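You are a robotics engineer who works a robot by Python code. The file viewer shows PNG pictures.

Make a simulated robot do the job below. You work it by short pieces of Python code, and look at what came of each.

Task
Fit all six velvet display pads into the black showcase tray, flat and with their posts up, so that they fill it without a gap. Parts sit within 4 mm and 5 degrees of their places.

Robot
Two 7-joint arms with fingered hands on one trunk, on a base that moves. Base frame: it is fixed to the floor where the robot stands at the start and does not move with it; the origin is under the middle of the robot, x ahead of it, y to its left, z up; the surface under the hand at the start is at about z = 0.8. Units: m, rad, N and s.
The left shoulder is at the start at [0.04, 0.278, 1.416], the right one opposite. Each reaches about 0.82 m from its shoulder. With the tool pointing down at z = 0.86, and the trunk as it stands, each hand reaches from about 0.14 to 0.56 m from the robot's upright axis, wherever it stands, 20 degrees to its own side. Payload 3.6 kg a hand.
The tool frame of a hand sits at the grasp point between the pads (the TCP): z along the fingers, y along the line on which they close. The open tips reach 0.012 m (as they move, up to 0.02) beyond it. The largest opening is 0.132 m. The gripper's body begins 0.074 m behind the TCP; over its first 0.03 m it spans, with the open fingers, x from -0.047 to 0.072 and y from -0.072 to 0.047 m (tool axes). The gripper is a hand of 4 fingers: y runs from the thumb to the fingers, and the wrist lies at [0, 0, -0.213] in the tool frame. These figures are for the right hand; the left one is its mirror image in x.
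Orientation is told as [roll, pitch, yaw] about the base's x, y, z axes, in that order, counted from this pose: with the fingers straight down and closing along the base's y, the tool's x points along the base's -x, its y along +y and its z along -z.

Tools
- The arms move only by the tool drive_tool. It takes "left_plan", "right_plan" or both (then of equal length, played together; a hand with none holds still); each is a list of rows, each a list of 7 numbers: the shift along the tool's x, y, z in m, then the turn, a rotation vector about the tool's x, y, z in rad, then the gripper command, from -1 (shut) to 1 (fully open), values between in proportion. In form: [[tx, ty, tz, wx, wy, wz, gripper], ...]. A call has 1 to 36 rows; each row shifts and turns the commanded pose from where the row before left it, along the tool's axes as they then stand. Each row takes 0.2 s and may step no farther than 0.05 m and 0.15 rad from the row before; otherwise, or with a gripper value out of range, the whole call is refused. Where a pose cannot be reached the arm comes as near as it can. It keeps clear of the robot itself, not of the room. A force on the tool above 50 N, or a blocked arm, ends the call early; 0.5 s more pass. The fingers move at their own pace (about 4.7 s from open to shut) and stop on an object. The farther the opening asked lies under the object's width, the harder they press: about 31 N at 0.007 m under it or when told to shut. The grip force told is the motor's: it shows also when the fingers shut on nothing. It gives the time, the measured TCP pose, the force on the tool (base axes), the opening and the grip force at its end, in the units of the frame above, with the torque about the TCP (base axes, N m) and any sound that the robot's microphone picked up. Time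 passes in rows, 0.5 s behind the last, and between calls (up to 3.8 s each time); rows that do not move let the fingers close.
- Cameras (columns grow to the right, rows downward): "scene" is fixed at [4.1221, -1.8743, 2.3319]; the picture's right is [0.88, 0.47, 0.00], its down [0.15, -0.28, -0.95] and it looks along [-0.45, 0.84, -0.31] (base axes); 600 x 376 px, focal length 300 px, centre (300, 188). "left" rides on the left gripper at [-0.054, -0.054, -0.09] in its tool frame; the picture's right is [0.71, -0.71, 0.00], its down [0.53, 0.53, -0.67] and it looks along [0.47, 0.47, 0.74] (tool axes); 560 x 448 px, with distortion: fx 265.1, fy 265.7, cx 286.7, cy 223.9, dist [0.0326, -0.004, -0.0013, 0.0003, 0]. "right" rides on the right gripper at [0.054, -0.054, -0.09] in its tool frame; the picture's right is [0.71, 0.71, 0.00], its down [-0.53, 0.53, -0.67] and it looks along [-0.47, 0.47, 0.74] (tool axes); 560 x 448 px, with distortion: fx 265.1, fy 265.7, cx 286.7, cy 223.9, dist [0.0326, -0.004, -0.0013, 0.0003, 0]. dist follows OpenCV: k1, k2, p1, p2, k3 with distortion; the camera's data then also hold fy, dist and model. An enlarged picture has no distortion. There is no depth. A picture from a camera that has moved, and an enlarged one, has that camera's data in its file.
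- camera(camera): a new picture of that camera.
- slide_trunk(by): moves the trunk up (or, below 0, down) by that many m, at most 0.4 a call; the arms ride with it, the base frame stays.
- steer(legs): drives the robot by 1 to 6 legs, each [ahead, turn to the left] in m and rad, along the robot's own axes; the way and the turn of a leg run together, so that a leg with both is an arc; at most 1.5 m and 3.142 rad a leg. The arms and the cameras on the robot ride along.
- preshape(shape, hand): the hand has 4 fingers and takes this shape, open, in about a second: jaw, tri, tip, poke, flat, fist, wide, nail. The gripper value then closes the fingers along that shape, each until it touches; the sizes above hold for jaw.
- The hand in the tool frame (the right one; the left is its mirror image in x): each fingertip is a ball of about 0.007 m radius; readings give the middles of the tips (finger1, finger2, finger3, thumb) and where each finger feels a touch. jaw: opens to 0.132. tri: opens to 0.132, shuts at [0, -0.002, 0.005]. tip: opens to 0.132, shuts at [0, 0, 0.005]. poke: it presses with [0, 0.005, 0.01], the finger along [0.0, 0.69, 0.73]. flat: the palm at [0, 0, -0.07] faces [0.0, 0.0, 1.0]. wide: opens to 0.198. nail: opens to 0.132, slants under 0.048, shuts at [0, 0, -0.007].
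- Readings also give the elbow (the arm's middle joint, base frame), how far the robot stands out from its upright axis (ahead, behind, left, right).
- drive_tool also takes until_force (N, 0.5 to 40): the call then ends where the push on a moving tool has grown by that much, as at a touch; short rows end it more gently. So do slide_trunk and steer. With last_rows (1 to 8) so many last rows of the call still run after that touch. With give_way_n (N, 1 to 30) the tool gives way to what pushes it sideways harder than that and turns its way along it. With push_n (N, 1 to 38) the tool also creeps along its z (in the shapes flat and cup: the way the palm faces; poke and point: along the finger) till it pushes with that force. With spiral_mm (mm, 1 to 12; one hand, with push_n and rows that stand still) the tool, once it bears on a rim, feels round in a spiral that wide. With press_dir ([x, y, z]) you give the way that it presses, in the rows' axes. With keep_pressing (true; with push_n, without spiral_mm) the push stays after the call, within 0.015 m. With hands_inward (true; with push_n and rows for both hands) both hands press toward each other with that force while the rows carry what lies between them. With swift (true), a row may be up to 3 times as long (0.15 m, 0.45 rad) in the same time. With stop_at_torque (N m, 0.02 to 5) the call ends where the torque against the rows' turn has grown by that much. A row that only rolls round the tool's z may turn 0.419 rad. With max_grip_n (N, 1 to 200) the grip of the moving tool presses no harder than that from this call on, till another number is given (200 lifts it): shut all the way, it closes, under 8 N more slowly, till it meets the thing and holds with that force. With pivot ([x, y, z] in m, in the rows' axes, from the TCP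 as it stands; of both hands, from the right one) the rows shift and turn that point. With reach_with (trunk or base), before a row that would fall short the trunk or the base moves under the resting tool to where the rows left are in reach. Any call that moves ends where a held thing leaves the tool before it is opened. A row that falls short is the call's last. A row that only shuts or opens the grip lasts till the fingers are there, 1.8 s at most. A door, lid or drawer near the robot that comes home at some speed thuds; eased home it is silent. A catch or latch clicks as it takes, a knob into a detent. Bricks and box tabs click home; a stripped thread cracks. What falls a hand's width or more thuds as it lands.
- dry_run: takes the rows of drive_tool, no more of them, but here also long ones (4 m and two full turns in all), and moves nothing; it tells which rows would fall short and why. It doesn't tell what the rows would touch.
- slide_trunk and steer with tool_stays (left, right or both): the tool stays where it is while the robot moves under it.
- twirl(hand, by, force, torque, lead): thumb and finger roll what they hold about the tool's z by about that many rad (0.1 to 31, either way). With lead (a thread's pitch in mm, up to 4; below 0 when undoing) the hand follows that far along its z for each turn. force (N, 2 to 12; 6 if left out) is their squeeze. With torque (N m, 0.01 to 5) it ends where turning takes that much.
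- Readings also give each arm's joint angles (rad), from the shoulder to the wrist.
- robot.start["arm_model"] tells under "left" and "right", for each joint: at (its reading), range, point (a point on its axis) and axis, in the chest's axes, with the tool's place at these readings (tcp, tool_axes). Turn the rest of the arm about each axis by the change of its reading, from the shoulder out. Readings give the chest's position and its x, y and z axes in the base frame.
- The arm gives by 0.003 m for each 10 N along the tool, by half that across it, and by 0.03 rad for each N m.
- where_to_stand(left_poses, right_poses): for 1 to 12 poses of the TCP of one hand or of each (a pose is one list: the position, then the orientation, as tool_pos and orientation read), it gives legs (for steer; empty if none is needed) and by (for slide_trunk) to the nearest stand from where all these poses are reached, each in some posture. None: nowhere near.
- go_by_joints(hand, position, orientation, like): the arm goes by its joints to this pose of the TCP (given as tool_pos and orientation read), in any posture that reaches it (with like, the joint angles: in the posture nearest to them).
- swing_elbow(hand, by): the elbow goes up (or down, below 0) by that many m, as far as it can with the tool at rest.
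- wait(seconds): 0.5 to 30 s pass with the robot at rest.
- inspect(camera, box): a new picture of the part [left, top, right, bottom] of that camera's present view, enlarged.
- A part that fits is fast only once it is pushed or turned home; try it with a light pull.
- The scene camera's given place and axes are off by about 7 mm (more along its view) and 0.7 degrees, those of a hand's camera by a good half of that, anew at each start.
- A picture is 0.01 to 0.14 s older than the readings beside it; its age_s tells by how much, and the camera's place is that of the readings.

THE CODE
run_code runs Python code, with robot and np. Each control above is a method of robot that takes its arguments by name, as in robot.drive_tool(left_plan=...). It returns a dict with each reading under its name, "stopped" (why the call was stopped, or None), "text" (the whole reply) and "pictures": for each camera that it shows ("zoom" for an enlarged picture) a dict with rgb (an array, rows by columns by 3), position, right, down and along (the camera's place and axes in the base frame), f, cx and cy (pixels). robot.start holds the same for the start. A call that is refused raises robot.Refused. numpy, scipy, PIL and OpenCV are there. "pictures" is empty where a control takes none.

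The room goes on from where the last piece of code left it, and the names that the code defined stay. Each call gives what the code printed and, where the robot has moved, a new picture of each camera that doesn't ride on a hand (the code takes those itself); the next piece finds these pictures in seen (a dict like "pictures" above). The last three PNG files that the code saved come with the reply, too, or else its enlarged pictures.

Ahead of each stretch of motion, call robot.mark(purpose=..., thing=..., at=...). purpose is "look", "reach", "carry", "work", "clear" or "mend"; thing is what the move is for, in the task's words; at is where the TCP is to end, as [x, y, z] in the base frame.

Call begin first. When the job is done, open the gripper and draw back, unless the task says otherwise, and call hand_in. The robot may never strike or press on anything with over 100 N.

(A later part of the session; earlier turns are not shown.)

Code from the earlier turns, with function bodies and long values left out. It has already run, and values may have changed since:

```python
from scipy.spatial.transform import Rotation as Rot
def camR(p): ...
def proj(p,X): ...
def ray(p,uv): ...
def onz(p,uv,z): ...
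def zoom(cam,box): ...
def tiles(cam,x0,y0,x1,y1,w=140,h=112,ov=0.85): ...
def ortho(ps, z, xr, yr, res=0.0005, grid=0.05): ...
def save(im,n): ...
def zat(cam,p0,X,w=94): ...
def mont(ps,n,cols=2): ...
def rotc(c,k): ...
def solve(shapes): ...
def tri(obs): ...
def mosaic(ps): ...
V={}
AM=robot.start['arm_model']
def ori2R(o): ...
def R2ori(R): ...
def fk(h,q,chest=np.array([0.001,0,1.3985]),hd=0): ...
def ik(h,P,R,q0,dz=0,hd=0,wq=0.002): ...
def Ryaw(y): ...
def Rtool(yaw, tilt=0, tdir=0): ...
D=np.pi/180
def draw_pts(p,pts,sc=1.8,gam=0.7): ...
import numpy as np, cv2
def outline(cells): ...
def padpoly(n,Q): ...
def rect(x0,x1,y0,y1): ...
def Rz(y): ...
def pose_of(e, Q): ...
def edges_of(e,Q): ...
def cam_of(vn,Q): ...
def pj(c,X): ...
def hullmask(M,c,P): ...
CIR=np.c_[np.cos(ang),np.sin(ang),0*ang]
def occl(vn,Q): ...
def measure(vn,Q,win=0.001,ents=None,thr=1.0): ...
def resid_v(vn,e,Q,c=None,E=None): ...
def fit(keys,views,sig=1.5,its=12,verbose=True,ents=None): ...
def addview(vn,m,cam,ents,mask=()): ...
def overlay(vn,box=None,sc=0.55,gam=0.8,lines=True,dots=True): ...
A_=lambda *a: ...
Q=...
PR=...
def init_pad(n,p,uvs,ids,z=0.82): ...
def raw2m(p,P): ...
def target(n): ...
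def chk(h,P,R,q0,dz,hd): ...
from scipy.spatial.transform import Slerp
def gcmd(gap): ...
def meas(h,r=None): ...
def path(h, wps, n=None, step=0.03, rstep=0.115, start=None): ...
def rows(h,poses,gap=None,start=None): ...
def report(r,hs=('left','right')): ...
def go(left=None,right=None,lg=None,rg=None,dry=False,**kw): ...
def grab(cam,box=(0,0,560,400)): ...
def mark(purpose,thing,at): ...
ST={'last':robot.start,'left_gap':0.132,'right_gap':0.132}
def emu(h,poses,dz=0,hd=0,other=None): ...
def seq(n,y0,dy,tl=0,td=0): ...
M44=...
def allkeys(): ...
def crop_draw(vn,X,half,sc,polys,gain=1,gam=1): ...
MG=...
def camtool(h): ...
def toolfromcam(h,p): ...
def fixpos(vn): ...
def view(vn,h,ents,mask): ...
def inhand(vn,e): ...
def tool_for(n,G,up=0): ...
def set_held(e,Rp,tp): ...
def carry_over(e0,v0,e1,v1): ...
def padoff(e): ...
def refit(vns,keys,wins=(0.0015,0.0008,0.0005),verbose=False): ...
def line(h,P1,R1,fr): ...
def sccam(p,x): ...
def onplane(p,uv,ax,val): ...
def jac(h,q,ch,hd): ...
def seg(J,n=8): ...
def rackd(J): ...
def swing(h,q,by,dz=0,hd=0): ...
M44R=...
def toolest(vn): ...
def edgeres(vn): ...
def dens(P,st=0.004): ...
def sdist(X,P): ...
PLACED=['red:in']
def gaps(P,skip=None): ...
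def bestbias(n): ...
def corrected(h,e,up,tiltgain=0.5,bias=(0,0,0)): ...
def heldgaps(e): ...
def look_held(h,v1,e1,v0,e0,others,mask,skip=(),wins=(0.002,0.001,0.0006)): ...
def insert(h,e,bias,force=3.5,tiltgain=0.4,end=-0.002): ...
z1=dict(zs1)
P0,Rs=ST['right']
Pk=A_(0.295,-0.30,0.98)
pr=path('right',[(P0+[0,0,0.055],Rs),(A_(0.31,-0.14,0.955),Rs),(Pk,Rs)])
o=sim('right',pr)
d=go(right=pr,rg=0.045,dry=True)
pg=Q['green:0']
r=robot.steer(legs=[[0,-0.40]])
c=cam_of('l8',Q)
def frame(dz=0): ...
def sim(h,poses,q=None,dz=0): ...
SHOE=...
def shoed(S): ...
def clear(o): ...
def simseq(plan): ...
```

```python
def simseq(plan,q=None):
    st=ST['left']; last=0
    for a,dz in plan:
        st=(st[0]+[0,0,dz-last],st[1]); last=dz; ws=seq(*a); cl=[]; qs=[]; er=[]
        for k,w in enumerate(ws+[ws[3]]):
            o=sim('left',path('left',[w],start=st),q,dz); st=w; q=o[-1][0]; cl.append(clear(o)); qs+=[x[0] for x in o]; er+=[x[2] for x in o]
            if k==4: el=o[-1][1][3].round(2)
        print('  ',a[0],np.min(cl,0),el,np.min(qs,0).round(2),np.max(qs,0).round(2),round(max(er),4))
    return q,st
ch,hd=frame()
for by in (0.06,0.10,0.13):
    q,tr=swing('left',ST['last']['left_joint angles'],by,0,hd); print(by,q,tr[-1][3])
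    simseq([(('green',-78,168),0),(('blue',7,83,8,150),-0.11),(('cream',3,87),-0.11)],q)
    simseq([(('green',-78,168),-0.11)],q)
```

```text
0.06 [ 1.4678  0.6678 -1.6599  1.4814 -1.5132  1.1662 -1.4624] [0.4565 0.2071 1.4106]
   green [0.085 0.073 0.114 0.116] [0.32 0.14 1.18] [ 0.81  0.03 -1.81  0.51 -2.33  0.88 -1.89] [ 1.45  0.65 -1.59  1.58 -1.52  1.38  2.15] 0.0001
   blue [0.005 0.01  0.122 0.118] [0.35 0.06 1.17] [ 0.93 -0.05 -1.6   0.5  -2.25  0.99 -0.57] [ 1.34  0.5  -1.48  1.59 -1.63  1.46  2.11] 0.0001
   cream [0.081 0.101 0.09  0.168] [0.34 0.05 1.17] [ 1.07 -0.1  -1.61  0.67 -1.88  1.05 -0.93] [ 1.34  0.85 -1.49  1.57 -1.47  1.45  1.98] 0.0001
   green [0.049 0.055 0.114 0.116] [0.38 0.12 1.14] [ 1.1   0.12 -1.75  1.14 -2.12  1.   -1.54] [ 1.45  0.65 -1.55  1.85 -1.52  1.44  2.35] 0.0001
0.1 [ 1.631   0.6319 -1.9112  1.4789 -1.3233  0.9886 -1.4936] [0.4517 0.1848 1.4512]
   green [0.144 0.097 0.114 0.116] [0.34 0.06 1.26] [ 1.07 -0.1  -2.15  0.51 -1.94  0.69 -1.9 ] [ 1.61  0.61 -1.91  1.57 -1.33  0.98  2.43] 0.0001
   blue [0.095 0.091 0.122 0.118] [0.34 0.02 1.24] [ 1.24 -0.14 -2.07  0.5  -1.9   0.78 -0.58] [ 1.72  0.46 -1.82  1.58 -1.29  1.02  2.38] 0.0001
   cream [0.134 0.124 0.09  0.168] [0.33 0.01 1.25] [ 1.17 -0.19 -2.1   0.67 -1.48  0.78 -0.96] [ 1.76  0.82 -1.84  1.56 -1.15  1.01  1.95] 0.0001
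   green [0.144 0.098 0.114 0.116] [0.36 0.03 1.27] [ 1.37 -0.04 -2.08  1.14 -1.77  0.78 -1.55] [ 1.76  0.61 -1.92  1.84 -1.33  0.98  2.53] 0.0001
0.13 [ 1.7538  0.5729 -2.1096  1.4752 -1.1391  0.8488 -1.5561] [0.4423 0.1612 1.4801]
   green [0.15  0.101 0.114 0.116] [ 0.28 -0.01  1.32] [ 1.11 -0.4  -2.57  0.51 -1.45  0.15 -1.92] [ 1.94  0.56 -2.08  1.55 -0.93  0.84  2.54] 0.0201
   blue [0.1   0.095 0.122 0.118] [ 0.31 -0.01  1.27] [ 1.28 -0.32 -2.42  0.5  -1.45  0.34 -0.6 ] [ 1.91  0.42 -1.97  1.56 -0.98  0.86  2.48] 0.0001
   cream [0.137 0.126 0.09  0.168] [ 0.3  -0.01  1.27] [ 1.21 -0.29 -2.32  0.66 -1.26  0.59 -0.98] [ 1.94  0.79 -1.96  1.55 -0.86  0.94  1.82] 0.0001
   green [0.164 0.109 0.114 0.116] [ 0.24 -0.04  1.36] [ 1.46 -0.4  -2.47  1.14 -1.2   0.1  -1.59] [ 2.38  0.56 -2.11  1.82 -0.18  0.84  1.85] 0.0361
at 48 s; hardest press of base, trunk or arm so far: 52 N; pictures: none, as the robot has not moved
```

```python
mark('reach','green velvet display pad',[pg[0],pg[1],0.833])
r=robot.swing_elbow(hand='left',by=0.085); report(r,['left'])
if not r['stopped']:
    r=robot.slide_trunk(by=-0.11); ST['last']=r; ST['left']=meas('left'); ST['right']=meas('right'); report(r)
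if not r['stopped']:
    Rg=Rtool(pg[2]-np.pi/2)
    r=go(left=path('left',[(A_(pg[0],pg[1],0.878),Rg)],n=6))
    view('l9','left',['green:0','blue:0','cream:0','pink:0','tray'],M44); save(overlay('l9'),'a.png')
```

```text
t 49.5 stopped None chest [0.0048, 0.0169, 1.399] base [0.0011, 0.0163, -0.398]
left pos [ 0.5119 -0.0378  1.0832] err mm [-1.2  2.2 -1. ] rot err deg [ 0.09  0.13 -0.  ] F [0.2, 0.4, 0.6] T [0.01, 0.01, 0.0] gap 0.0442 grip 0.1 
  q [1.541, 0.66, -1.777, 1.484, -1.435, 1.082, -1.471] elbow [0.4579, 0.2164, 1.4279]
  > hardest press of base, trunk or arm so far: 52 N
  > stops so far: 1
t 51.4 stopped None chest [0.0059, 0.0171, 1.2874] base [0.001, 0.0164, -0.398]
left pos [ 0.5108 -0.041   0.9757] err mm [0. 0. 0.] rot err deg [0. 0. 0.] F [0.3, -0.4, -0.4] T [-0.01, 0.02, 0.03] gap 0.0442 grip 0.0 
  q [1.393, 0.674, -1.538, 1.489, -1.599, 1.251, -1.456] elbow [0.4613, 0.2302, 1.281]
right pos [ 0.1584 -0.3761  0.8721] err mm [0. 0. 0.] rot err deg [0. 0. 0.] F [0.3, -0.4, 0.3] T [0.02, -0.01, 0.0] gap 0.0422 grip 0.0 
  q [-0.052, 0.344, -0.175, 2.133, 0.354, -1.979, 0.323] elbow [-0.1174, -0.3507, 0.9922]
  > hardest press of base, trunk or arm so far: 52 N
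  > stops so far: 1
t 52.9 stopped None chest [0.0061, 0.0171, 1.2874] base [0.001, 0.0164, -0.398]
left pos [ 0.5097 -0.0462  0.876 ] err mm [ 1.7  1.7 -2. ] rot err deg [0.22 0.05 0.19] F [1.0, -0.2, -0.1] T [-0.03, -0.02, 0.01] gap 0.0442 grip 0.0 
  q [1.25, 0.518, -1.602, 1.272, -1.695, 1.124, -1.492] elbow [0.445, 0.2036, 1.2178]
  > left joints allow a turn about the tool's z of: [1.396, -4.538]
  > hardest press of base, trunk or arm so far: 52 N
  > stops so far: 1
at 53 s; hardest press of base, trunk or arm so far: 52 N; pictures: scene, a.png
```

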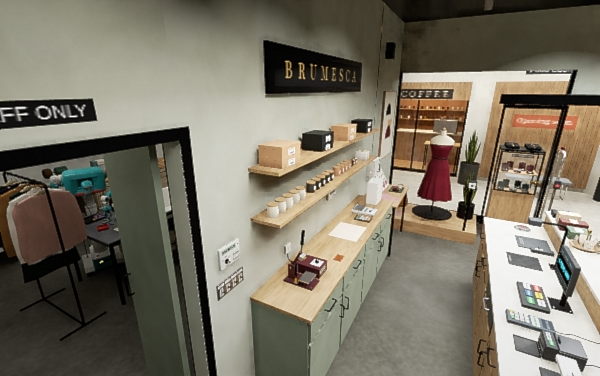

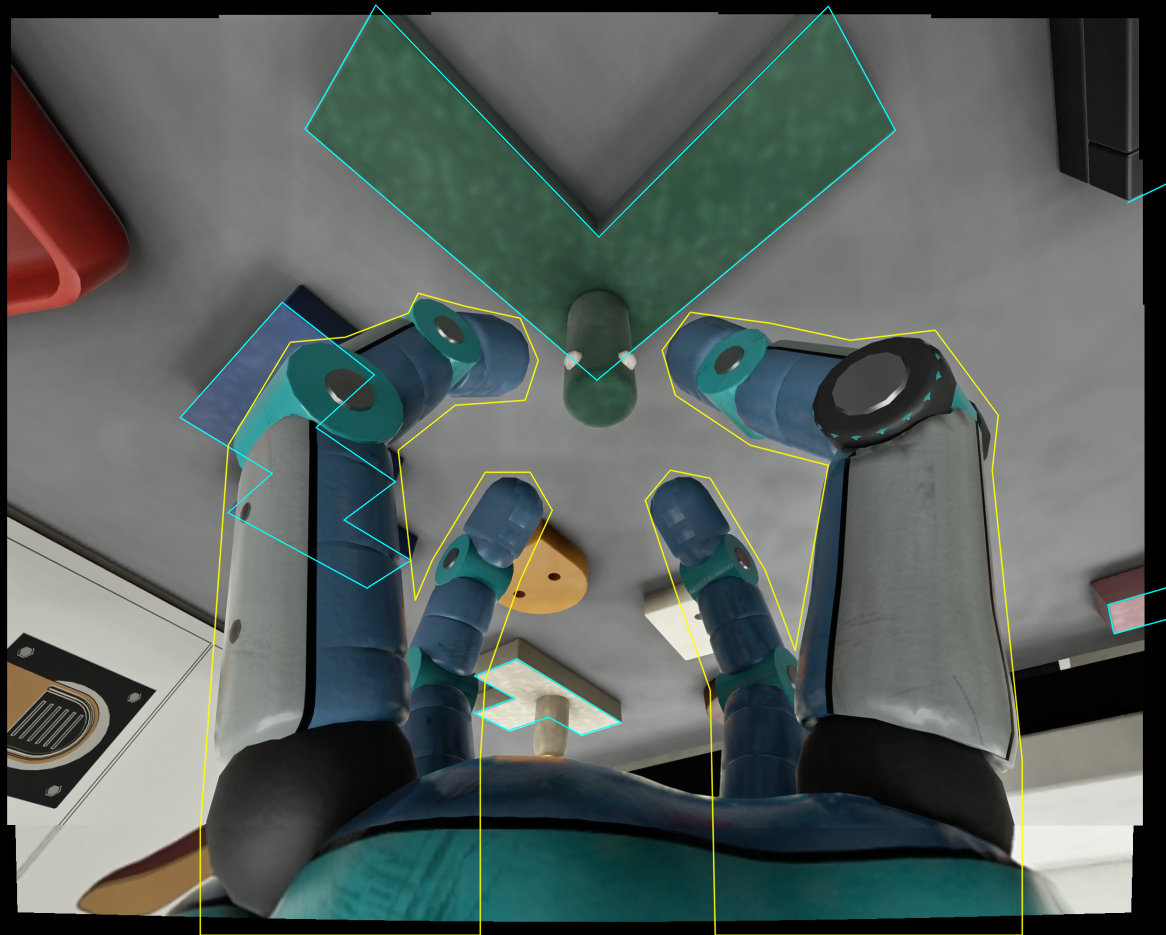

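```python
refit(['l9'],['green:0'],wins=(0.001,0.0006),verbose=True)
o=sim('left',path('left',[ST['left']],n=6,start=(A_(0.5108,-0.041,0.9757),Rg)),[1.393,0.674,-1.538,1.489,-1.599,1.251,-1.456]); print(o[-1][0],o[-1][1][3])
tg=target('green')[0]
def greenpath(P0,Rs,Pt,Rt):
    return path('left',[(P0+[-0.002,-0.004,0.035],Rs),(A_(0.44,-0.125,0.905),Rz(35*D)@Rs),(A_(0.31,-0.155,0.925),Rz(110*D)@Rs),(Pt*[1,1,0]+[0.004,-0.012,0.921],Rz(-4*D)@Rt),(Pt+[0,0,0.025],Rt),(Pt,Rt)],start=(P0,Rs))
pl=path('left',[(A_(pg[0],pg[1],0.833),Rg)])+greenpath(A_(pg[0],pg[1],0.833),Rg,tg+[0,0,0.039],Rtool(90*D))
ch,hd=frame()
for by in (0,0.03,0.05,0.07):
    q=swing('left',ST['last']['left_joint angles'],by,0,hd)[0] if by else None
    o=sim('left',pl,q); print(by,len(pl),clear(o),o[-1][1][3],o[-1][0])
```

```text
n 311 med 0.34
  green:0 [508.05 -47.98 211.32] +- [0.14 0.16 1.36]
  v_l9 [-0.08  0.49 -0.02  1.8  -0.18 -0.39] +- [0.24 0.19 0.12 0.65 0.79 0.74]
[ 1.251   0.5161 -1.6067  1.2777 -1.6913  1.1209 -1.4865] [0.447  0.2043 1.2194]
0 35 [0.035 0.046 0.132 0.116] [0.378  0.129  1.1304] [ 1.0474  0.1355 -1.575   1.7264 -2.1544  1.4366  2.2524]
0.03 35 [0.124 0.087 0.132 0.116] [0.3856 0.0605 1.2433] [ 1.4892  0.049  -1.9319  1.7208 -1.8565  0.9794  2.4762]
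0.05 35 [0.14  0.095 0.132 0.116] [ 0.2961 -0.0195  1.3409] [ 1.9674 -0.2377 -2.2816  1.7035 -1.4541  0.3909  2.5526]
0.07 35 [0.157 0.104 0.132 0.116] [ 0.2291 -0.0428  1.3687] [ 2.2141 -0.4014 -2.4228  1.6933 -0.4396  0.1087  1.7756]
at 53 s; hardest press of base, trunk or arm so far: 52 N; pictures: none, as the robot has not moved
```

```python
r=robot.swing_elbow(hand='left',by=0.022); report(r,['left'])
view('l10','left',['green:0','blue:0','cream:0','pink:0'],M44); refit(['l10'],[],wins=(0.002,0.001,0.0006),verbose=True)
pg=Q['green:0']; Pe,Re=toolest('l10'); goal=A_(pg[0],pg[1],Q['zt'][0]+Q['th'][0]+0.021); print(Pe,goal)
r=go(left=path('left',[(ST['left'][0]+goal-Pe,ST['left'][1])],n=5),lg=[0.045,0.045,0.033,0.033,0.033])
if not r['stopped']:
    r=go(left=[ST['left']]*2,lg=0.0,max_grip_n=18)
    Q['green:1']=Q['green:0'].copy()
    view('l11','left',['green:1','blue:0','cream:0','pink:0'],MG)
    refit(['l11'],['green:1'],wins=(0.003,0.002,0.001,0.0006),verbose=True)
    save(overlay('l11'),'a.png')
```

```text
t 53.5 stopped None chest [0.006, 0.0168, 1.2878] base [0.001, 0.0164, -0.398]
left pos [ 0.5098 -0.046   0.8763] err mm [ 1.8  1.9 -1.7] rot err deg [ 0.36 -0.04  0.19] F [-0.1, 0.5, 0.1] T [-0.01, 0.02, 0.01] gap 0.0442 grip 0.0 
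  q [1.318, 0.513, -1.716, 1.272, -1.607, 1.051, -1.484] elbow [0.4495, 0.1979, 1.2357]
  > hardest press of base, trunk or arm so far: 52 N
  > stops so far: 1
n 302 med 0.33
  v_l10 [-0.01  0.46 -0.03  1.61 -0.24 -0.21] +- [0.15 0.14 0.1  0.64 0.66 0.68]
[ 0.5104 -0.046   0.8768] [ 0.5081 -0.048   0.8327]
t 54.9 stopped None chest [0.0061, 0.0171, 1.2877] base [0.001, 0.0164, -0.398]
left pos [ 0.5073 -0.0475  0.8322] err mm [ 1.6  2.4 -1.7] rot err deg [0.22 0.05 0.19] F [-0.4, 0.8, -0.3] T [0.01, -0.02, 0.01] gap 0.0328 grip 0.1 
  q [1.243, 0.435, -1.731, 1.148, -1.632, 1.0, -1.524] elbow [0.4375, 0.1856, 1.2047]
  > left joints allow a turn about the tool's z of: [1.396, -4.538]
  > hardest press of base, trunk or arm so far: 52 N
  > stops so far: 1
t 56.4 stopped None chest [0.0061, 0.017, 1.2876] base [0.001, 0.0164, -0.398]
left pos [ 0.5073 -0.0473  0.8321] err mm [ 1.6  2.6 -1.8] rot err deg [0.22 0.05 0.19] F [-0.1, -0.8, -0.2] T [0.04, -0.02, 0.04] gap 0.0134 grip 18.5 
  q [1.243, 0.435, -1.733, 1.148, -1.634, 1.0, -1.524] elbow [0.4375, 0.1856, 1.2047]
  > left_mean force: [0.04, 0.24, 0.21]
  > left_touch: [[-0.0104, 0.0012, 0.0044], [-0.0007, 0.0112, 0.005], [0.0074, 0.0006, 0.0049], [-0.0013, -0.0063, 0.0045]]
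  > right_mean force: [0.05, 0.25, -0.16]
  > left joints allow a turn about the tool's z of: [1.396, -4.538]
  > hardest press of base, trunk or arm so far: 52 N
  > stops so far: 1
n 278 med 0.65
  green:1 [509.21 -48.63 203.87] +- [0.2  0.15 1.56]
  v_l11 [-0.63 -0.11  0.75 -1.76 -1.54 -0.04] +- [0.28 0.2  0.17 0.87 1.22 1.1 ]
at 56 s; hardest press of base, trunk or arm so far: 52 N; pictures: scene, a.png
```

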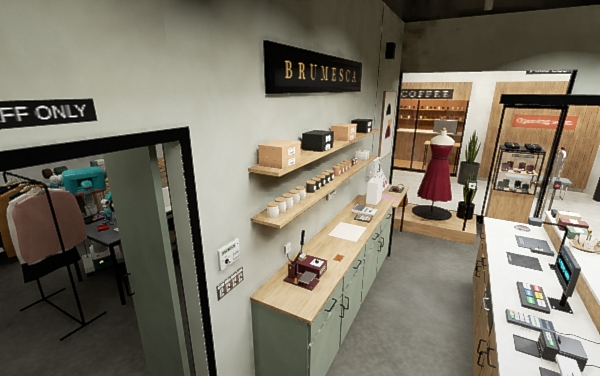

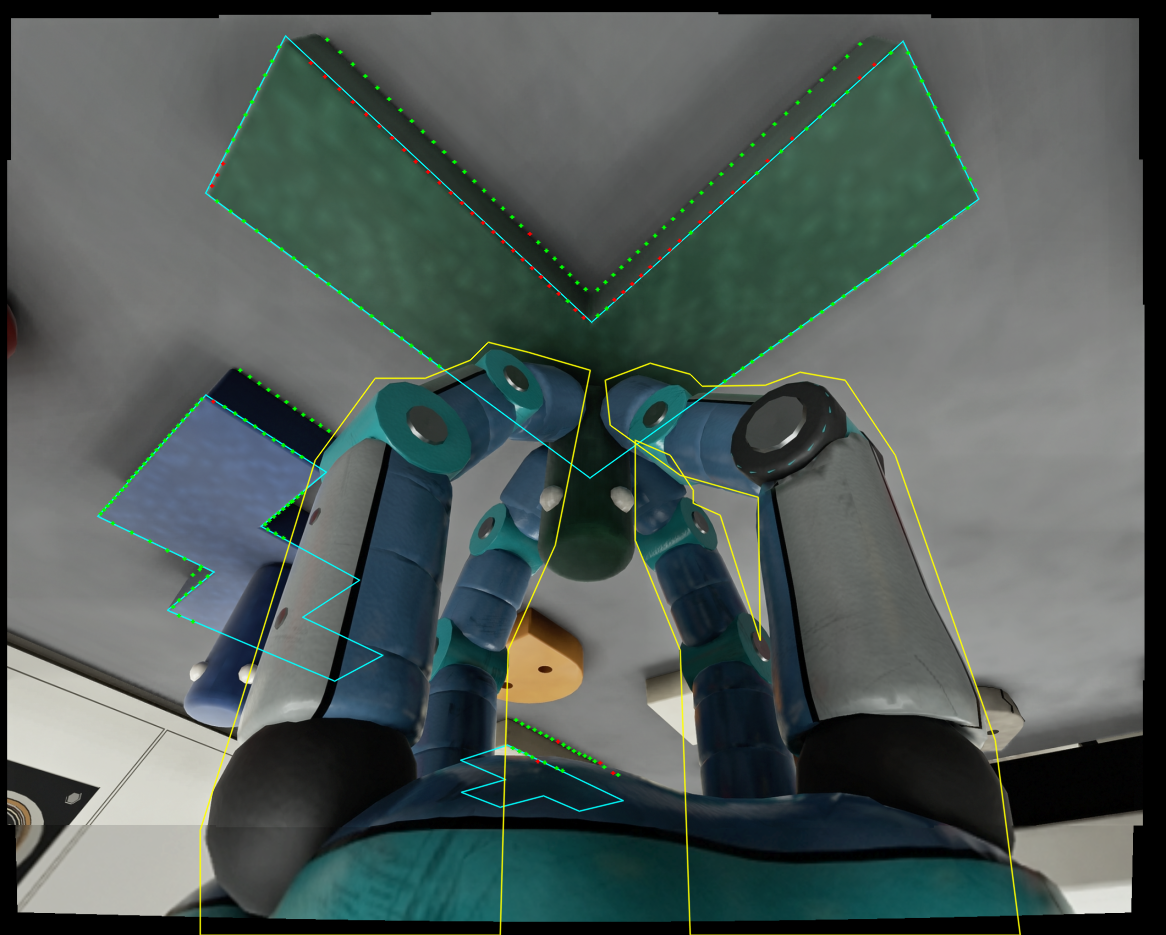

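```python
def postclear(n,G,poses,others):
    P2=padpoly(n,Q); best=1
    for (Pa,Ra),(Pb,Rb) in zip(poses[:-1],poses[1:]):
      for f in (0.33,0.66,1):
        P=Pa+(Pb-Pa)*f; R=Slerp([0,1],Rot.from_matrix(np.array([Ra,Rb])))(f).as_matrix(); Rp=R@G[0]; tp=P+R@G[1]
        W=np.c_[P2,np.full(len(P2),-0.013)]@Rp.T+tp
        for e in others:
            t=pose_of(e,Q)[1]; best=min(best,max(sdist(t[None,:2],W[:,:2])[0]-0.011,W[:,2].min()-(t[2]+0.053)))
    return round(float(best),4)
G=inhand('l11','green:1'); print(G[1])
Pt,Rt=tool_for('green',G,0.020); P0,Rs=ST['left']; off=P0-meas('left')[0]; Pt=Pt+off*0.7
pl=path('left',[(P0+[-0.002,-0.004,0.035],Rs),(A_(0.44,-0.105,0.91),Rz(35*D)@Rs),(A_(0.31,-0.135,0.93),Rz(115*D)@Rs),(Pt*[1,1,0]+[0.002,-0.008,0.924],Rz(-3*D)@Rt),(Pt+[0,0,0.025],Rt),(Pt,Rt)],rstep=0.125)
o=sim('left',pl); print(len(pl),clear(o),o[-1][1][3],postclear('green',G,pl,PLACED+['blue:0']))
d=go(left=pl,dry=True)
if 'every row' in d['text'] and clear(o).min()>0.05 and postclear('green',G,pl,PLACED+['blue:0'])>0.005:
    mark('carry','green velvet display pad',tool_for('green',G)[0])
    r=go(left=pl)
    look_held('left','l12','green:h1','l11','green:1',['tray']+PLACED,MG)
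    save(overlay('l12',gam=0.6),'a.png')
```

```text
[-0.0018  0.0016  0.0204]
29 [0.083 0.088 0.135 0.119] [0.3906 0.1021 1.1773] 0.0048
every row is in reach
left fingertips at the last pose, as now bent (base frame): [[0.219, -0.097, 0.859], [0.206, -0.11, 0.859], [0.22, -0.121, 0.859], [0.231, -0.11, 0.86]]
at 56 s; hardest press of base, trunk or arm so far: 52 N; pictures: scene
```

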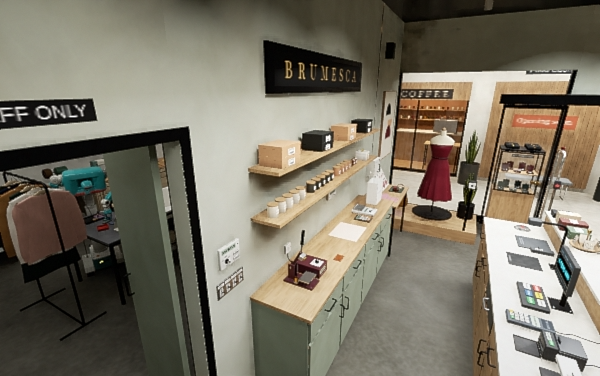

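```python
pl=path('left',[(P0+[-0.002,-0.004,0.035],Rs),(A_(0.44,-0.105,0.91),Rz(35*D)@Rs),(A_(0.31,-0.135,0.932),Rz(115*D)@Rs),(Pt*[1,1,0]+[0.0,-0.006,0.926],Rz(-1*D)@Rt),(Pt+[0,0,0.025],Rt),(Pt,Rt)],rstep=0.125)
o=sim('left',pl); pc=postclear('green',G,pl,PLACED+['blue:0']); print(len(pl),clear(o),o[-1][1][3],pc)
d=go(left=pl,dry=True)
if 'every row' in d['text'] and clear(o).min()>0.05 and pc>0.005:
    mark('carry','green velvet display pad',tool_for('green',G)[0])
    r=go(left=pl)
    look_held('left','l12','green:h1','l11','green:1',['tray']+PLACED,MG)
    save(overlay('l12',gam=0.6),'a.png')
```

```text
29 [0.084 0.089 0.135 0.119] [0.3907 0.1017 1.1779] 0.0079
every row is in reach
left fingertips at the last pose, as now bent (base frame): [[0.219, -0.097, 0.859], [0.205, -0.11, 0.859], [0.22, -0.121, 0.859], [0.23, -0.11, 0.86]]
t 62.7 stopped None chest [0.0059, 0.017, 1.2874] base [0.001, 0.0164, -0.398]
left pos [ 0.2189 -0.1118  0.8653] err mm [ 0.  -1.9 -0.3] rot err deg [ 0.11  0.23 -0.01] F [0.0, -0.4, -0.6] T [0.02, 0.01, 0.02] gap 0.0137 grip 18.1 
  q [1.244, 0.12, -1.719, 1.719, -2.012, 1.251, 2.36] elbow [0.3919, 0.1016, 1.1762]
  > left_touch: [[-0.0106, 0.0014, 0.0047], [-0.0009, 0.01, 0.005], [0.0078, 0.0007, 0.0048], [-0.0011, -0.0068, 0.004]]
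  > left joints allow a turn about the tool's z of: [3.84, -1.396]
  > hardest press of base, trunk or arm so far: 52 N
  > stops so far: 1
n 245 med 0.56
  green:h1 [ 219.32 -110.17  845.08    2.84   -3.   3143.35] +- [0.12 0.16 0.28 4.04 4.18 1.61]
  v_l12 [ 0.92 -0.45 -0.78  0.81 -0.51  0.33] +- [0.21 0.22 0.18 1.25 1.13 1.25]
green:h1 off mm [ 0.91 -3.79 21.12] rot deg [ 0.16 -0.17  0.02] corner range [ 0.9 -3.8 21. ] [ 1.  -3.7 21.4]
 gaps {'wall': 2.63, 'plate': 34.74, 'red:in': 1.32, 'purple:in': 1.47}
green:h1 0t+y n27 2.2px w1.0 | 1t+x n21 0.4px w0.9 | 2t+y n12 -0.0px w1.0 | 3t-x n21 -0.3px w1.0 | 4t-y n23 -0.4px w1.0 | 5t+x n12 0.7px w1.0 | 6b+y n27 -0.3px w1.0 | 7b+x n19 -1.4px w0.9
tray 2t+y n12 0.4px w1.0 | 3t+x n3 0.7px w1.0 | 4t-y n12 1.5px w1.0 | 6t+y n4 -2.9px w1.0 | 7t-x n1 -1.7px w1.0 | 11p-x n2 0.5px w1.0
red:in 1t-x n11 2.5px w0.5 | 2t-y n11 -3.9px w0.4 | 3t+x n12 0.2px w1.0
purple:in 3t-y n6 -2.0px w0.6 | 5t-y n9 -1.5px w1.0
at 63 s; hardest press of base, trunk or arm so far: 52 N; pictures: scene, a.png
```

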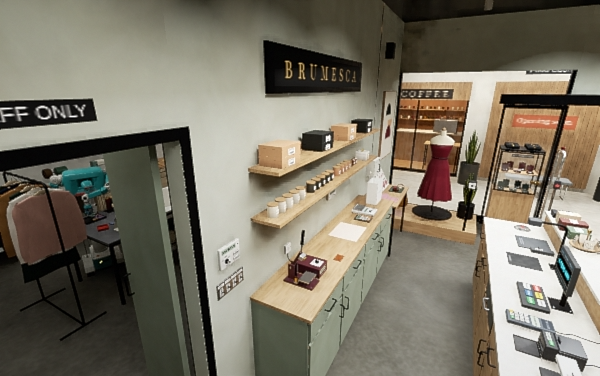

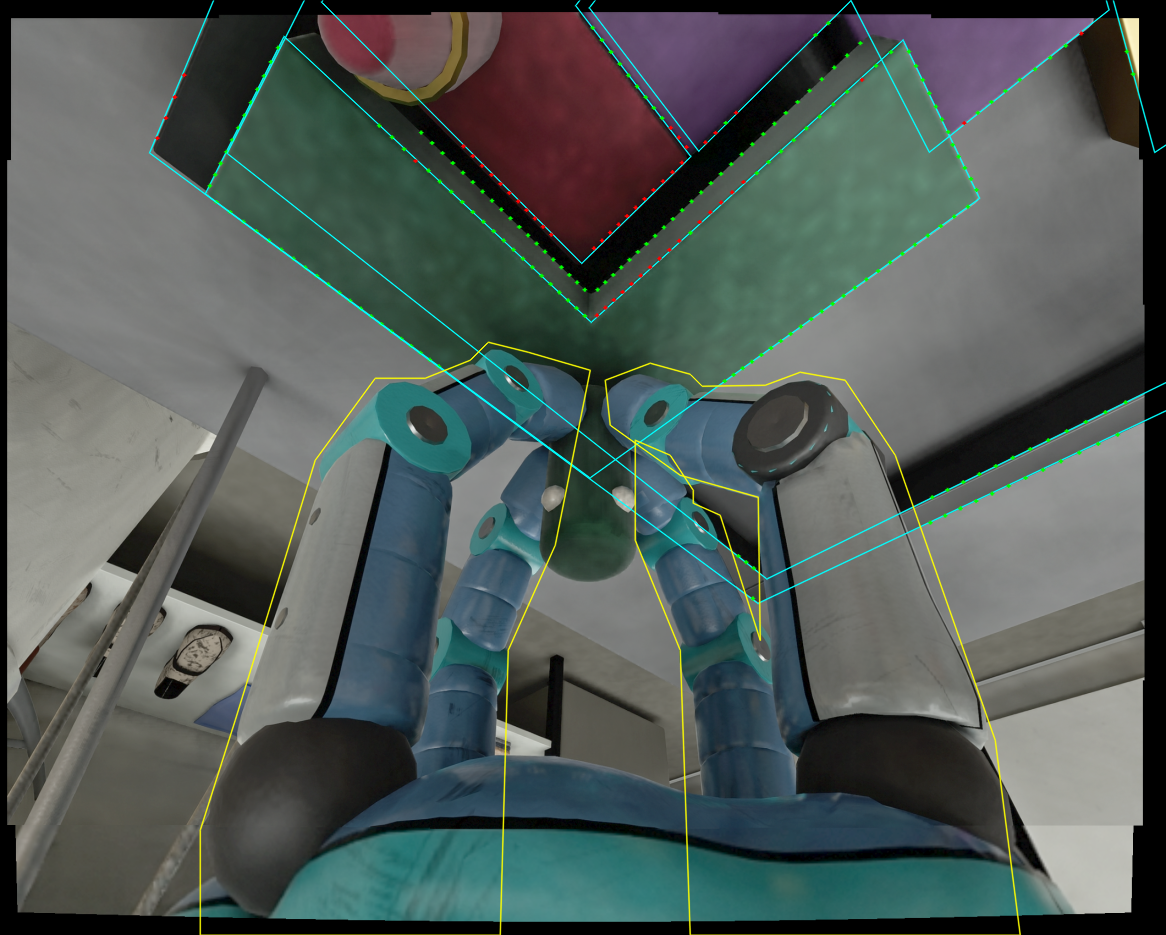

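```python
V['r10']['ents']=['purple:in' if e=='purple:h3' else e for e in V['r10']['ents']]; V['r10']['obs']['purple:in']=V['r10']['obs'].pop('purple:h3')
fit(allkeys()+['fl'],list(V),its=7,verbose=['zt','c','g','fl','th','ab','pl','tray','cam_left','v_l12'])
padoff('red:in'); padoff('purple:in')
bias=bestbias('green')
P1,R1=corrected('left','green:h1',0.0155,0.5,bias)
r=go(left=path('left',[(P1,R1)],n=3),until_force=4)
look_held('left','l13','green:h2','l12','green:h1',['tray']+PLACED,MG)
save(overlay('l13',(200,0,2120,1200),0.6,0.5),'a.png')
```

```text
n 6708 med 0.3
  tray [ 286.05 -123.29    2.11] +- [0.29 0.31 1.99]
  zt [798.35] +- [1.04]
  th [13.13] +- [0.07]
  c [33.92] +- [0.06]
  g [0.82] +- [0.02]
  ab [ 85.72 102.48] +- [0.12 0.15]
  pl [51.85 85.13 33.38 25.22] +- [0.12 0.16 0.12 0.21]
  cam_left [-1.34 -2.61  0.71  2.11 -2.59 -1.7 ] +- [0.27 0.75 0.82 0.85 1.46 1.57]
  v_l12 [ 0.47 -0.53 -0.76  0.26  0.41  0.13] +- [0.38 0.36 0.31 1.3  1.18 1.31]
  fl [12.07] +- [0.22]
red:in off mm [ 0.86 -0.88  0.  ] rot deg [ 0.    0.   -0.31] corner range [ 0.6 -1.3  0. ] [ 0.9 -0.8  0. ]
purple:in off mm [-0.42 -0.88  0.  ] rot deg [ 0.    0.   -0.19] corner range [-0.6 -1.   0. ] [-0.3 -0.7  0. ]
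bias [-0.23 -0.39 -0.28] {'wall': 1.44, 'plate': 35.86, 'red:in': 1.3, 'purple:in': 1.3}
green:h1 off mm [ 0.88 -3.52 21.32] rot deg [ 0.14 -0.18  0.02] corner range [ 0.9 -3.5 21.2] [ 0.9 -3.5 21.6]
t 63.8 stopped None chest [0.0059, 0.017, 1.2874] base [0.001, 0.0164, -0.398]
left pos [ 0.2185 -0.1062  0.8595] err mm [ 0.7  0.5 -0.3] rot err deg [0.18 0.14 0.29] F [-1.0, 0.0, -0.4] T [0.0, 0.03, 0.0] gap 0.0141 grip 18.0 
  q [1.232, 0.122, -1.731, 1.723, -2.028, 1.246, 2.367] elbow [0.3867, 0.1018, 1.1806]
  > left_touch: [[-0.0101, 0.0019, 0.0055], [-0.0009, 0.0101, 0.0041], [0.0085, 0.0006, 0.0047], [-0.0005, -0.007, 0.0041]]
  > left joints allow a turn about the tool's z of: [3.491, -1.396]
  > hardest press of base, trunk or arm so far: 52 N
  > stops so far: 1
n 237 med 0.59
  green:h2 [  218.49  -105.92   839.52     6.25    -3.54 -3135.19] +- [0.11 0.13 0.26 3.89 4.42 1.65]
  v_l13 [ 1.06  0.34 -0.66  0.22  0.3   0.26] +- [0.21 0.21 0.14 1.24 1.14 1.3 ]
green:h2 off mm [ 0.31  0.56 15.97] rot deg [ 0.36 -0.2   0.25] corner range [-0.   0.6 15.8] [ 0.4  1.  16.6]
 gaps {'wall': 0.83, 'plate': 35.28, 'red:in': -0.19, 'purple:in': -0.2}
green:h2 0t+y n27 0.5px w1.0 | 1t+x n19 0.6px w0.8 | 2t+y n12 -0.2px w1.0 | 3t-x n21 0.4px w1.0 | 4t-y n23 -0.4px w1.0 | 5t+x n12 0.4px w1.0 | 6b+y n27 -0.1px w1.0 | 7b+x n16 -0.7px w0.6
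tray 2t+y n12 0.8px w1.0 | 4t-y n12 1.3px w1.0 | 6t+y n6 -0.1px w1.0
red:in 1t-x n13 -2.1px w0.6 | 3t+x n13 -3.1px w0.9
purple:in 1t+y n1 3.9px w1.0 | 2t-x n12 -0.2px w0.9 | 5t-y n10 -2.1px w1.0 | 6t+x n1 -0.2px w1.0
at 64 s; hardest press of base, trunk or arm so far: 52 N; pictures: scene, a.png
```

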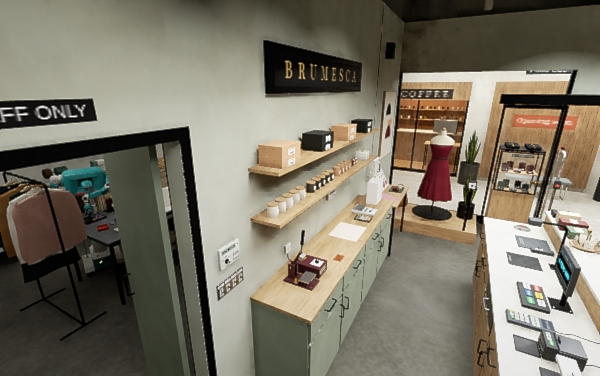

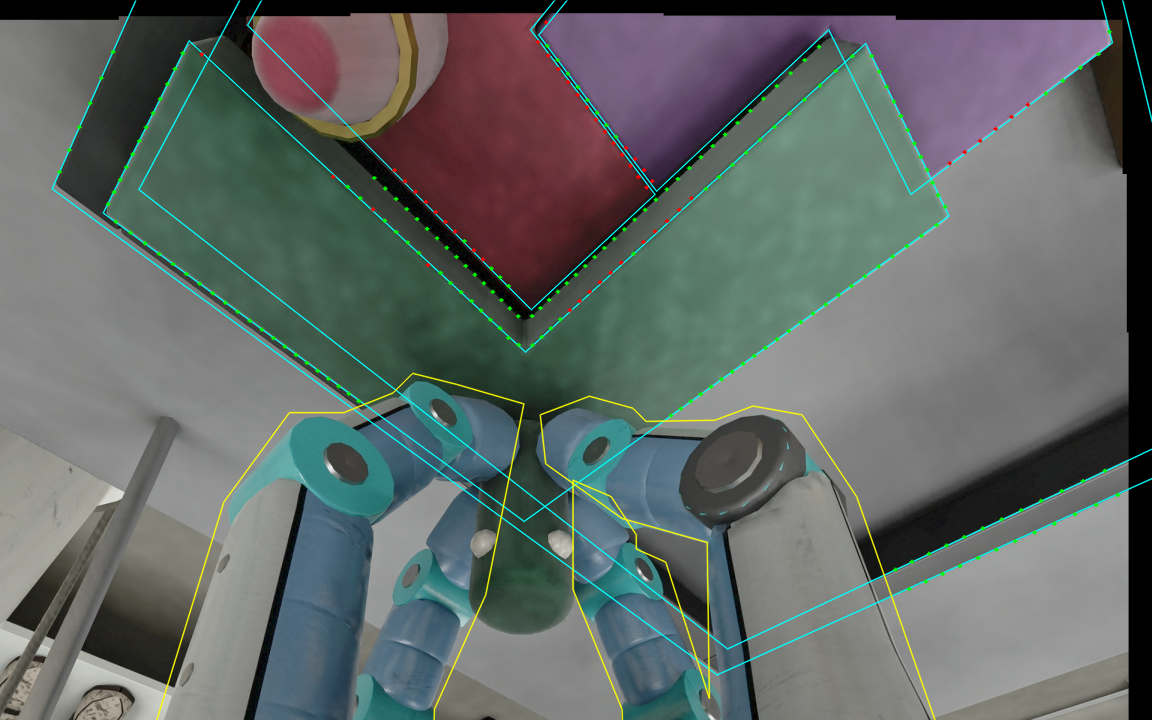

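```python
r=insert('left','green:h2',A_(0.0,-0.0005,-0.22*D))
look_held('left','l14','green:h3','l13','green:h2',['tray']+PLACED,MG,[('green:h3',k) for k in range(6,12)])
save(overlay('l14',(200,0,2120,1200),0.7,0.5,lines=False),'a.png')
```

```text
green:h2 off mm [ 0.31  0.56 15.97] rot deg [ 0.36 -0.2   0.25] corner range [-0.   0.6 15.8] [ 0.4  1.  16.6]
t 66.0 stopped stopped in row 8 (left hand): the force on the tool changed by as much as was asked; the commanded pose now lies on the row's line, as far along as the tool got chest [0.0059, 0.017, 1.2874] base [0.001, 0.0164, -0.398]
left pos [ 0.2177 -0.1068  0.8435] err mm [0. 0. 0.] rot err deg [0. 0. 0.] F [1.7, 0.0, 1.4] T [-0.04, 0.04, 0.0] gap 0.0137 grip 17.7 
  q [1.206, 0.108, -1.754, 1.681, -2.049, 1.222, 2.342] elbow [0.3879, 0.1026, 1.1711]
  > left_touch: [[-0.01, 0.0008, 0.0048], [-0.0009, 0.0098, 0.0058], [0.0087, 0.0017, 0.005], [-0.001, -0.0084, 0.0045]]
  > left joints allow a turn about the tool's z of: [3.316, -1.396]
  > hardest press of base, trunk or arm so far: 52 N
  > stops so far: 1
  > stopped in row 8 (left hand): the force on the tool changed by as much as was asked; the commanded pose now lies on the row's line, as far along as the tool got
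n 166 med 0.39
  green:h3 [ 218.53 -106.43  823.54    8.46    2.59 3142.64] +- [0.12 0.12 0.28 4.03 5.02 1.84]
  v_l14 [ 1.06 -0.35 -0.89  0.15  0.9   0.38] +- [0.18 0.19 0.12 1.24 1.15 1.41]
green:h3 off mm [ 0.35  0.05 -0.01] rot deg [ 0.48  0.15 -0.06] corner range [ 0.3  0.1 -0.4] [0.4 0.2 0.7]
 gaps {'wall': 1.37, 'plate': 35.38, 'red:in': 0.56, 'purple:in': 0.73}
green:h3 0t+y n27 -0.2px w1.0 | 1t+x n16 0.0px w0.8 | 2t+y n6 0.0px w1.0 | 3t-x n20 0.1px w1.0 | 4t-y n23 -0.2px w1.0 | 5t+x n12 0.1px w1.0
tray 0t-y n3 -3.3px w1.0 | 2t+y n10 2.1px w1.0 | 4t-y n10 0.2px w1.0 | 6t+y n7 -0.1px w1.0
red:in 3t+x n11 -1.4px w1.0 | 4t-y n1 0.7px w1.0
purple:in 1t+y n1 4.7px w1.0 | 2t-x n10 -1.0px w1.0 | 5t-y n9 -0.0px w1.0
at 66 s; hardest press of base, trunk or arm so far: 52 N; pictures: scene, a.png
```

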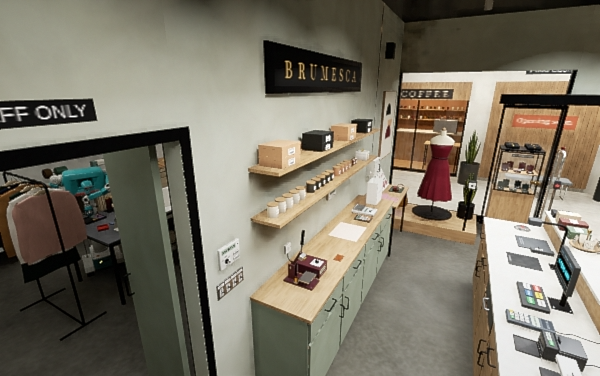

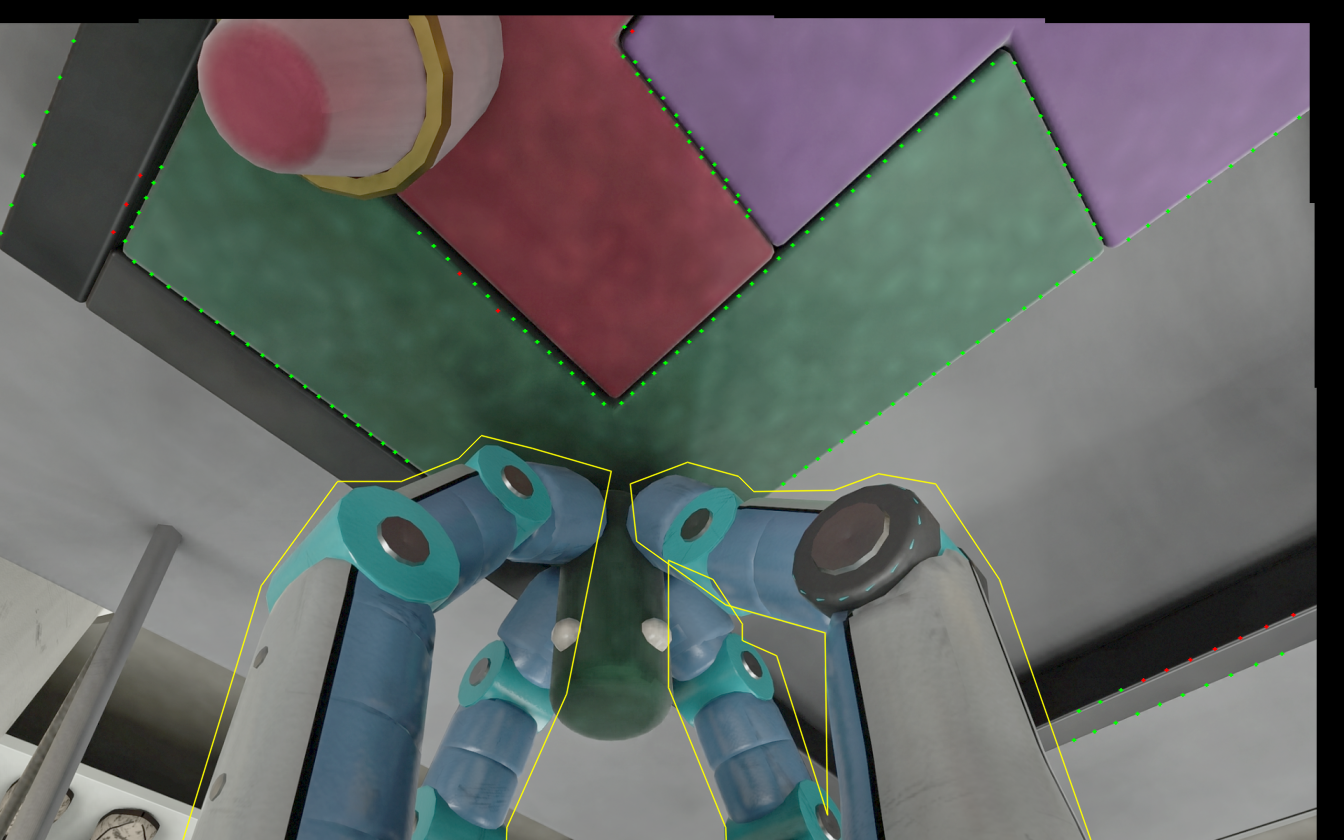

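```python
Q['green:in']=A_(*Q['green:h3'][[0,1,5]]); PLACED.append('green:in')
def clear(o,full=False):
    out=[]
    for q,J,e,P,R in o:
        T=lambda L:np.array(L)@R.T+P
        ring=lambda r,z:CIR*r+[0,0,z]
        out.append([shoed(np.linspace(J[1],J[3],8))-0.06,shoed(np.linspace(J[3],J[5],10))-0.04,shoed(T([[0,0,-.213]]))-0.055,shoed(T(np.vstack([ring(.04,-.17),ring(.04,-.14),ring(.046,-.114),ring(.046,-.075)]))),shoed(T(ring(.062,-.028)[::4])),shoed(T([[-.065,-.065,-.105]]))-0.025])
    return np.array(out).round(3) if full else np.min(out,0).round(3)
pk=Q['pink:0']; yk=pk[2]+np.pi/2; Rk=Rtool(yk,18*D,yk); P0,Rs=ST['left']; zg=Q['zt'][0]+Q['th'][0]+0.0205
Pg=A_(pk[0],pk[1],zg-0.005)-Rk[:,2]*0.005; Ph=Pg+[0.003,0.016,0.05]; print(Pg)
pl=path('left',[(P0+[0,0,0.056],Rs),(A_(0.36,-0.06,0.935),Rtool(yk,4*D,20*D)),(A_(0.505,0.08,0.925),Rtool(yk,9*D,45*D)),(A_(0.485,0.225,0.905),Rtool(yk,15*D,70*D)),(A_(0.40,0.258,0.893),Rk),(Ph,Rk)],step=0.032)
dn=path('left',[(Pg,Rk)],start=pl[-1])
Gk=(Rk.T@Rz(pk[2]),Rk.T@(pose_of('pink:0',Q)[1]-Pg)); Pt,Rt=tool_for('pink',Gk,0.02)
def pinkpath(P0,Rs,Pt,Rt): return path('left',[(P0+[0.008,0.01,0.028],Rs),(A_(0.41,0.25,0.88),Rz(-8*D)@Rs),(A_(0.485,0.20,0.895),Rz(-35*D)@Rs),(A_(0.485,0.06,0.915),Rz(-62*D)@Rs),(A_(0.33,-0.14,0.935),Rz(6*D)@Rt),(Pt*[1,1,0]+[0.015,-0.002,0.91],Rt),(Pt,Rt)],start=(P0,Rs),step=0.032)
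bk=pinkpath(Pg,Rk,Pt,Rt)
o=sim('left',pl+dn+bk); C=clear(o,True); print(len(pl),len(dn),len(bk),postclear('pink',Gk,bk,PLACED+['blue:0','cream:0']))
for k in range(0,len(o),2): print(k,o[k][3].round(3),C[k],o[k][1][3].round(2),o[k][0].round(2),round(o[k][2],4))
go(left=pl+dn,dry=True);
```

```text
[0.3308 0.2261 0.8317]
25 4 27 0.0068
0 [ 0.218 -0.108  0.856] [0.079 0.084 0.16  0.166 0.15  0.117] [0.39 0.1  1.17] [ 1.22  0.11 -1.74  1.71 -2.04  1.24  2.35] 0.0
2 [ 0.218 -0.108  0.902] [0.105 0.112 0.172 0.166 0.15  0.117] [0.4 0.1 1.2] [ 1.29  0.16 -1.66  1.82 -1.97  1.3   2.39] 0.0
4 [ 0.264 -0.095  0.923] [0.125 0.121 0.162 0.147 0.132 0.101] [0.43 0.14 1.22] [ 1.32  0.31 -1.62  1.86 -1.9   1.28  2.29] 0.0
6 [ 0.339 -0.07   0.934] [0.148 0.123 0.144 0.122 0.107 0.08 ] [0.45 0.19 1.24] [ 1.32  0.5  -1.58  1.83 -1.8   1.23  2.09] 0.0
8 [ 0.396 -0.04   0.934] [0.165 0.117 0.122 0.095 0.08  0.072] [0.46 0.24 1.25] [ 1.29  0.65 -1.57  1.79 -1.74  1.18  1.89] 0.0
10 [0.455 0.001 0.932] [0.184 0.111 0.105 0.074 0.067 0.095] [0.46 0.28 1.25] [ 1.25  0.79 -1.55  1.73 -1.67  1.13  1.65] 0.0
12 [0.497 0.05  0.928] [0.2   0.115 0.102 0.066 0.072 0.132] [0.45 0.33 1.26] [ 1.2   0.93 -1.53  1.67 -1.6   1.09  1.44] 0.0
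14 [0.504 0.105 0.922] [0.214 0.112 0.097 0.057 0.039 0.14 ] [0.44 0.38 1.26] [ 1.13  1.08 -1.53  1.74 -1.58  1.02  1.32] 0.0
16 [0.497 0.176 0.914] [0.225 0.104 0.09  0.05  0.036 0.155] [0.41 0.44 1.27] [ 1.03  1.28 -1.53  1.83 -1.56  0.9   1.17] 0.0
18 [0.484 0.227 0.904] [0.231 0.118 0.103 0.063 0.065 0.178] [0.38 0.47 1.28] [ 0.92  1.43 -1.53  1.88 -1.52  0.77  1.02] 0.0
20 [0.427 0.255 0.896] [0.23  0.11  0.095 0.055 0.046 0.168] [0.34 0.51 1.3 ] [ 0.8   1.57 -1.58  2.11 -1.81  0.57  1.22] 0.0
22 [0.364 0.253 0.887] [0.229 0.096 0.081 0.038 0.008 0.141] [0.32 0.52 1.29] [ 0.64  1.6  -1.56  2.29 -2.27  0.53  1.59] 0.0
24 [0.334 0.242 0.882] [0.228 0.083 0.068 0.027 0.002 0.122] [0.32 0.52 1.28] [ 0.55  1.57 -1.53  2.37 -2.46  0.59  1.76] 0.0
26 [0.332 0.234 0.857] [0.228 0.068 0.053 0.019 0.027 0.114] [0.33 0.52 1.25] [ 0.51  1.48 -1.52  2.3  -2.53  0.61  1.79] 0.0
28 [0.331 0.226 0.832] [0.226 0.057 0.042 0.017 0.04  0.107] [0.33 0.51 1.23] [ 0.48  1.4  -1.52  2.23 -2.57  0.61  1.82] 0.0
30 [0.339 0.236 0.86 ] [0.228 0.07  0.055 0.021 0.024 0.118] [0.33 0.51 1.26] [ 0.54  1.49 -1.53  2.29 -2.49  0.59  1.76] 0.0
32 [0.4   0.249 0.878] [0.23  0.093 0.078 0.04  0.028 0.151] [0.35 0.5  1.29] [ 0.8   1.54 -1.67  2.15 -1.98  0.5   1.25] 0.0
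34 [0.449 0.24  0.887] [0.231 0.11  0.095 0.055 0.049 0.163] [0.37 0.48 1.29] [ 0.93  1.48 -1.68  1.97 -1.56  0.58  0.7 ] 0.0
36 [0.483 0.209 0.893] [0.23  0.111 0.096 0.056 0.059 0.17 ] [0.39 0.46 1.28] [ 0.99  1.36 -1.63  1.81 -1.39  0.74  0.39] 0.0
38 [0.485 0.163 0.902] [0.223 0.101 0.086 0.045 0.049 0.161] [0.41 0.42 1.27] [ 1.06  1.24 -1.61  1.76 -1.38  0.85  0.28] 0.0
40 [0.485 0.093 0.911] [0.211 0.109 0.094 0.049 0.054 0.165] [0.44 0.37 1.26] [ 1.15  1.04 -1.59  1.66 -1.37  0.97  0.2 ] 0.0
42 [0.481 0.033 0.918] [0.19  0.117 0.108 0.07  0.06  0.182] [0.45 0.31 1.25] [ 1.21  0.87 -1.57  1.54 -1.35  1.05  0.12] 0.0
44 [ 0.454 -0.024  0.925] [0.172 0.12  0.125 0.1   0.085 0.201] [0.46 0.26 1.25] [ 1.26  0.71 -1.57  1.5  -1.36  1.09  0.14] 0.0
46 [ 0.409 -0.077  0.931] [0.155 0.126 0.154 0.136 0.119 0.228] [0.45 0.21 1.24] [ 1.31  0.56 -1.58  1.48 -1.38  1.12  0.18] 0.0
48 [ 0.358 -0.121  0.934] [0.147 0.137 0.184 0.171 0.159 0.26 ] [0.44 0.16 1.24] [ 1.35  0.4  -1.58  1.45 -1.39  1.13  0.22] 0.0
50 [ 0.305 -0.153  0.933] [0.14  0.144 0.212 0.205 0.191 0.287] [0.42 0.12 1.23] [ 1.37  0.26 -1.59  1.43 -1.41  1.14  0.26] 0.0
52 [ 0.243 -0.175  0.916] [0.128 0.139 0.232 0.229 0.214 0.314] [0.4  0.08 1.22] [ 1.37  0.11 -1.62  1.4  -1.46  1.11  0.32] 0.0
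54 [ 0.222 -0.175  0.876] [0.103 0.117 0.224 0.23  0.218 0.315] [0.38 0.07 1.2 ] [ 1.31  0.04 -1.68  1.34 -1.5   1.06  0.32] 0.0
every row is in reach
left fingertips at the last pose, as now bent (base frame): [[0.329, 0.238, 0.823], [0.316, 0.224, 0.827], [0.331, 0.214, 0.831], [0.341, 0.226, 0.828]]
at 66 s; hardest press of base, trunk or arm so far: 52 N; pictures: scene
```

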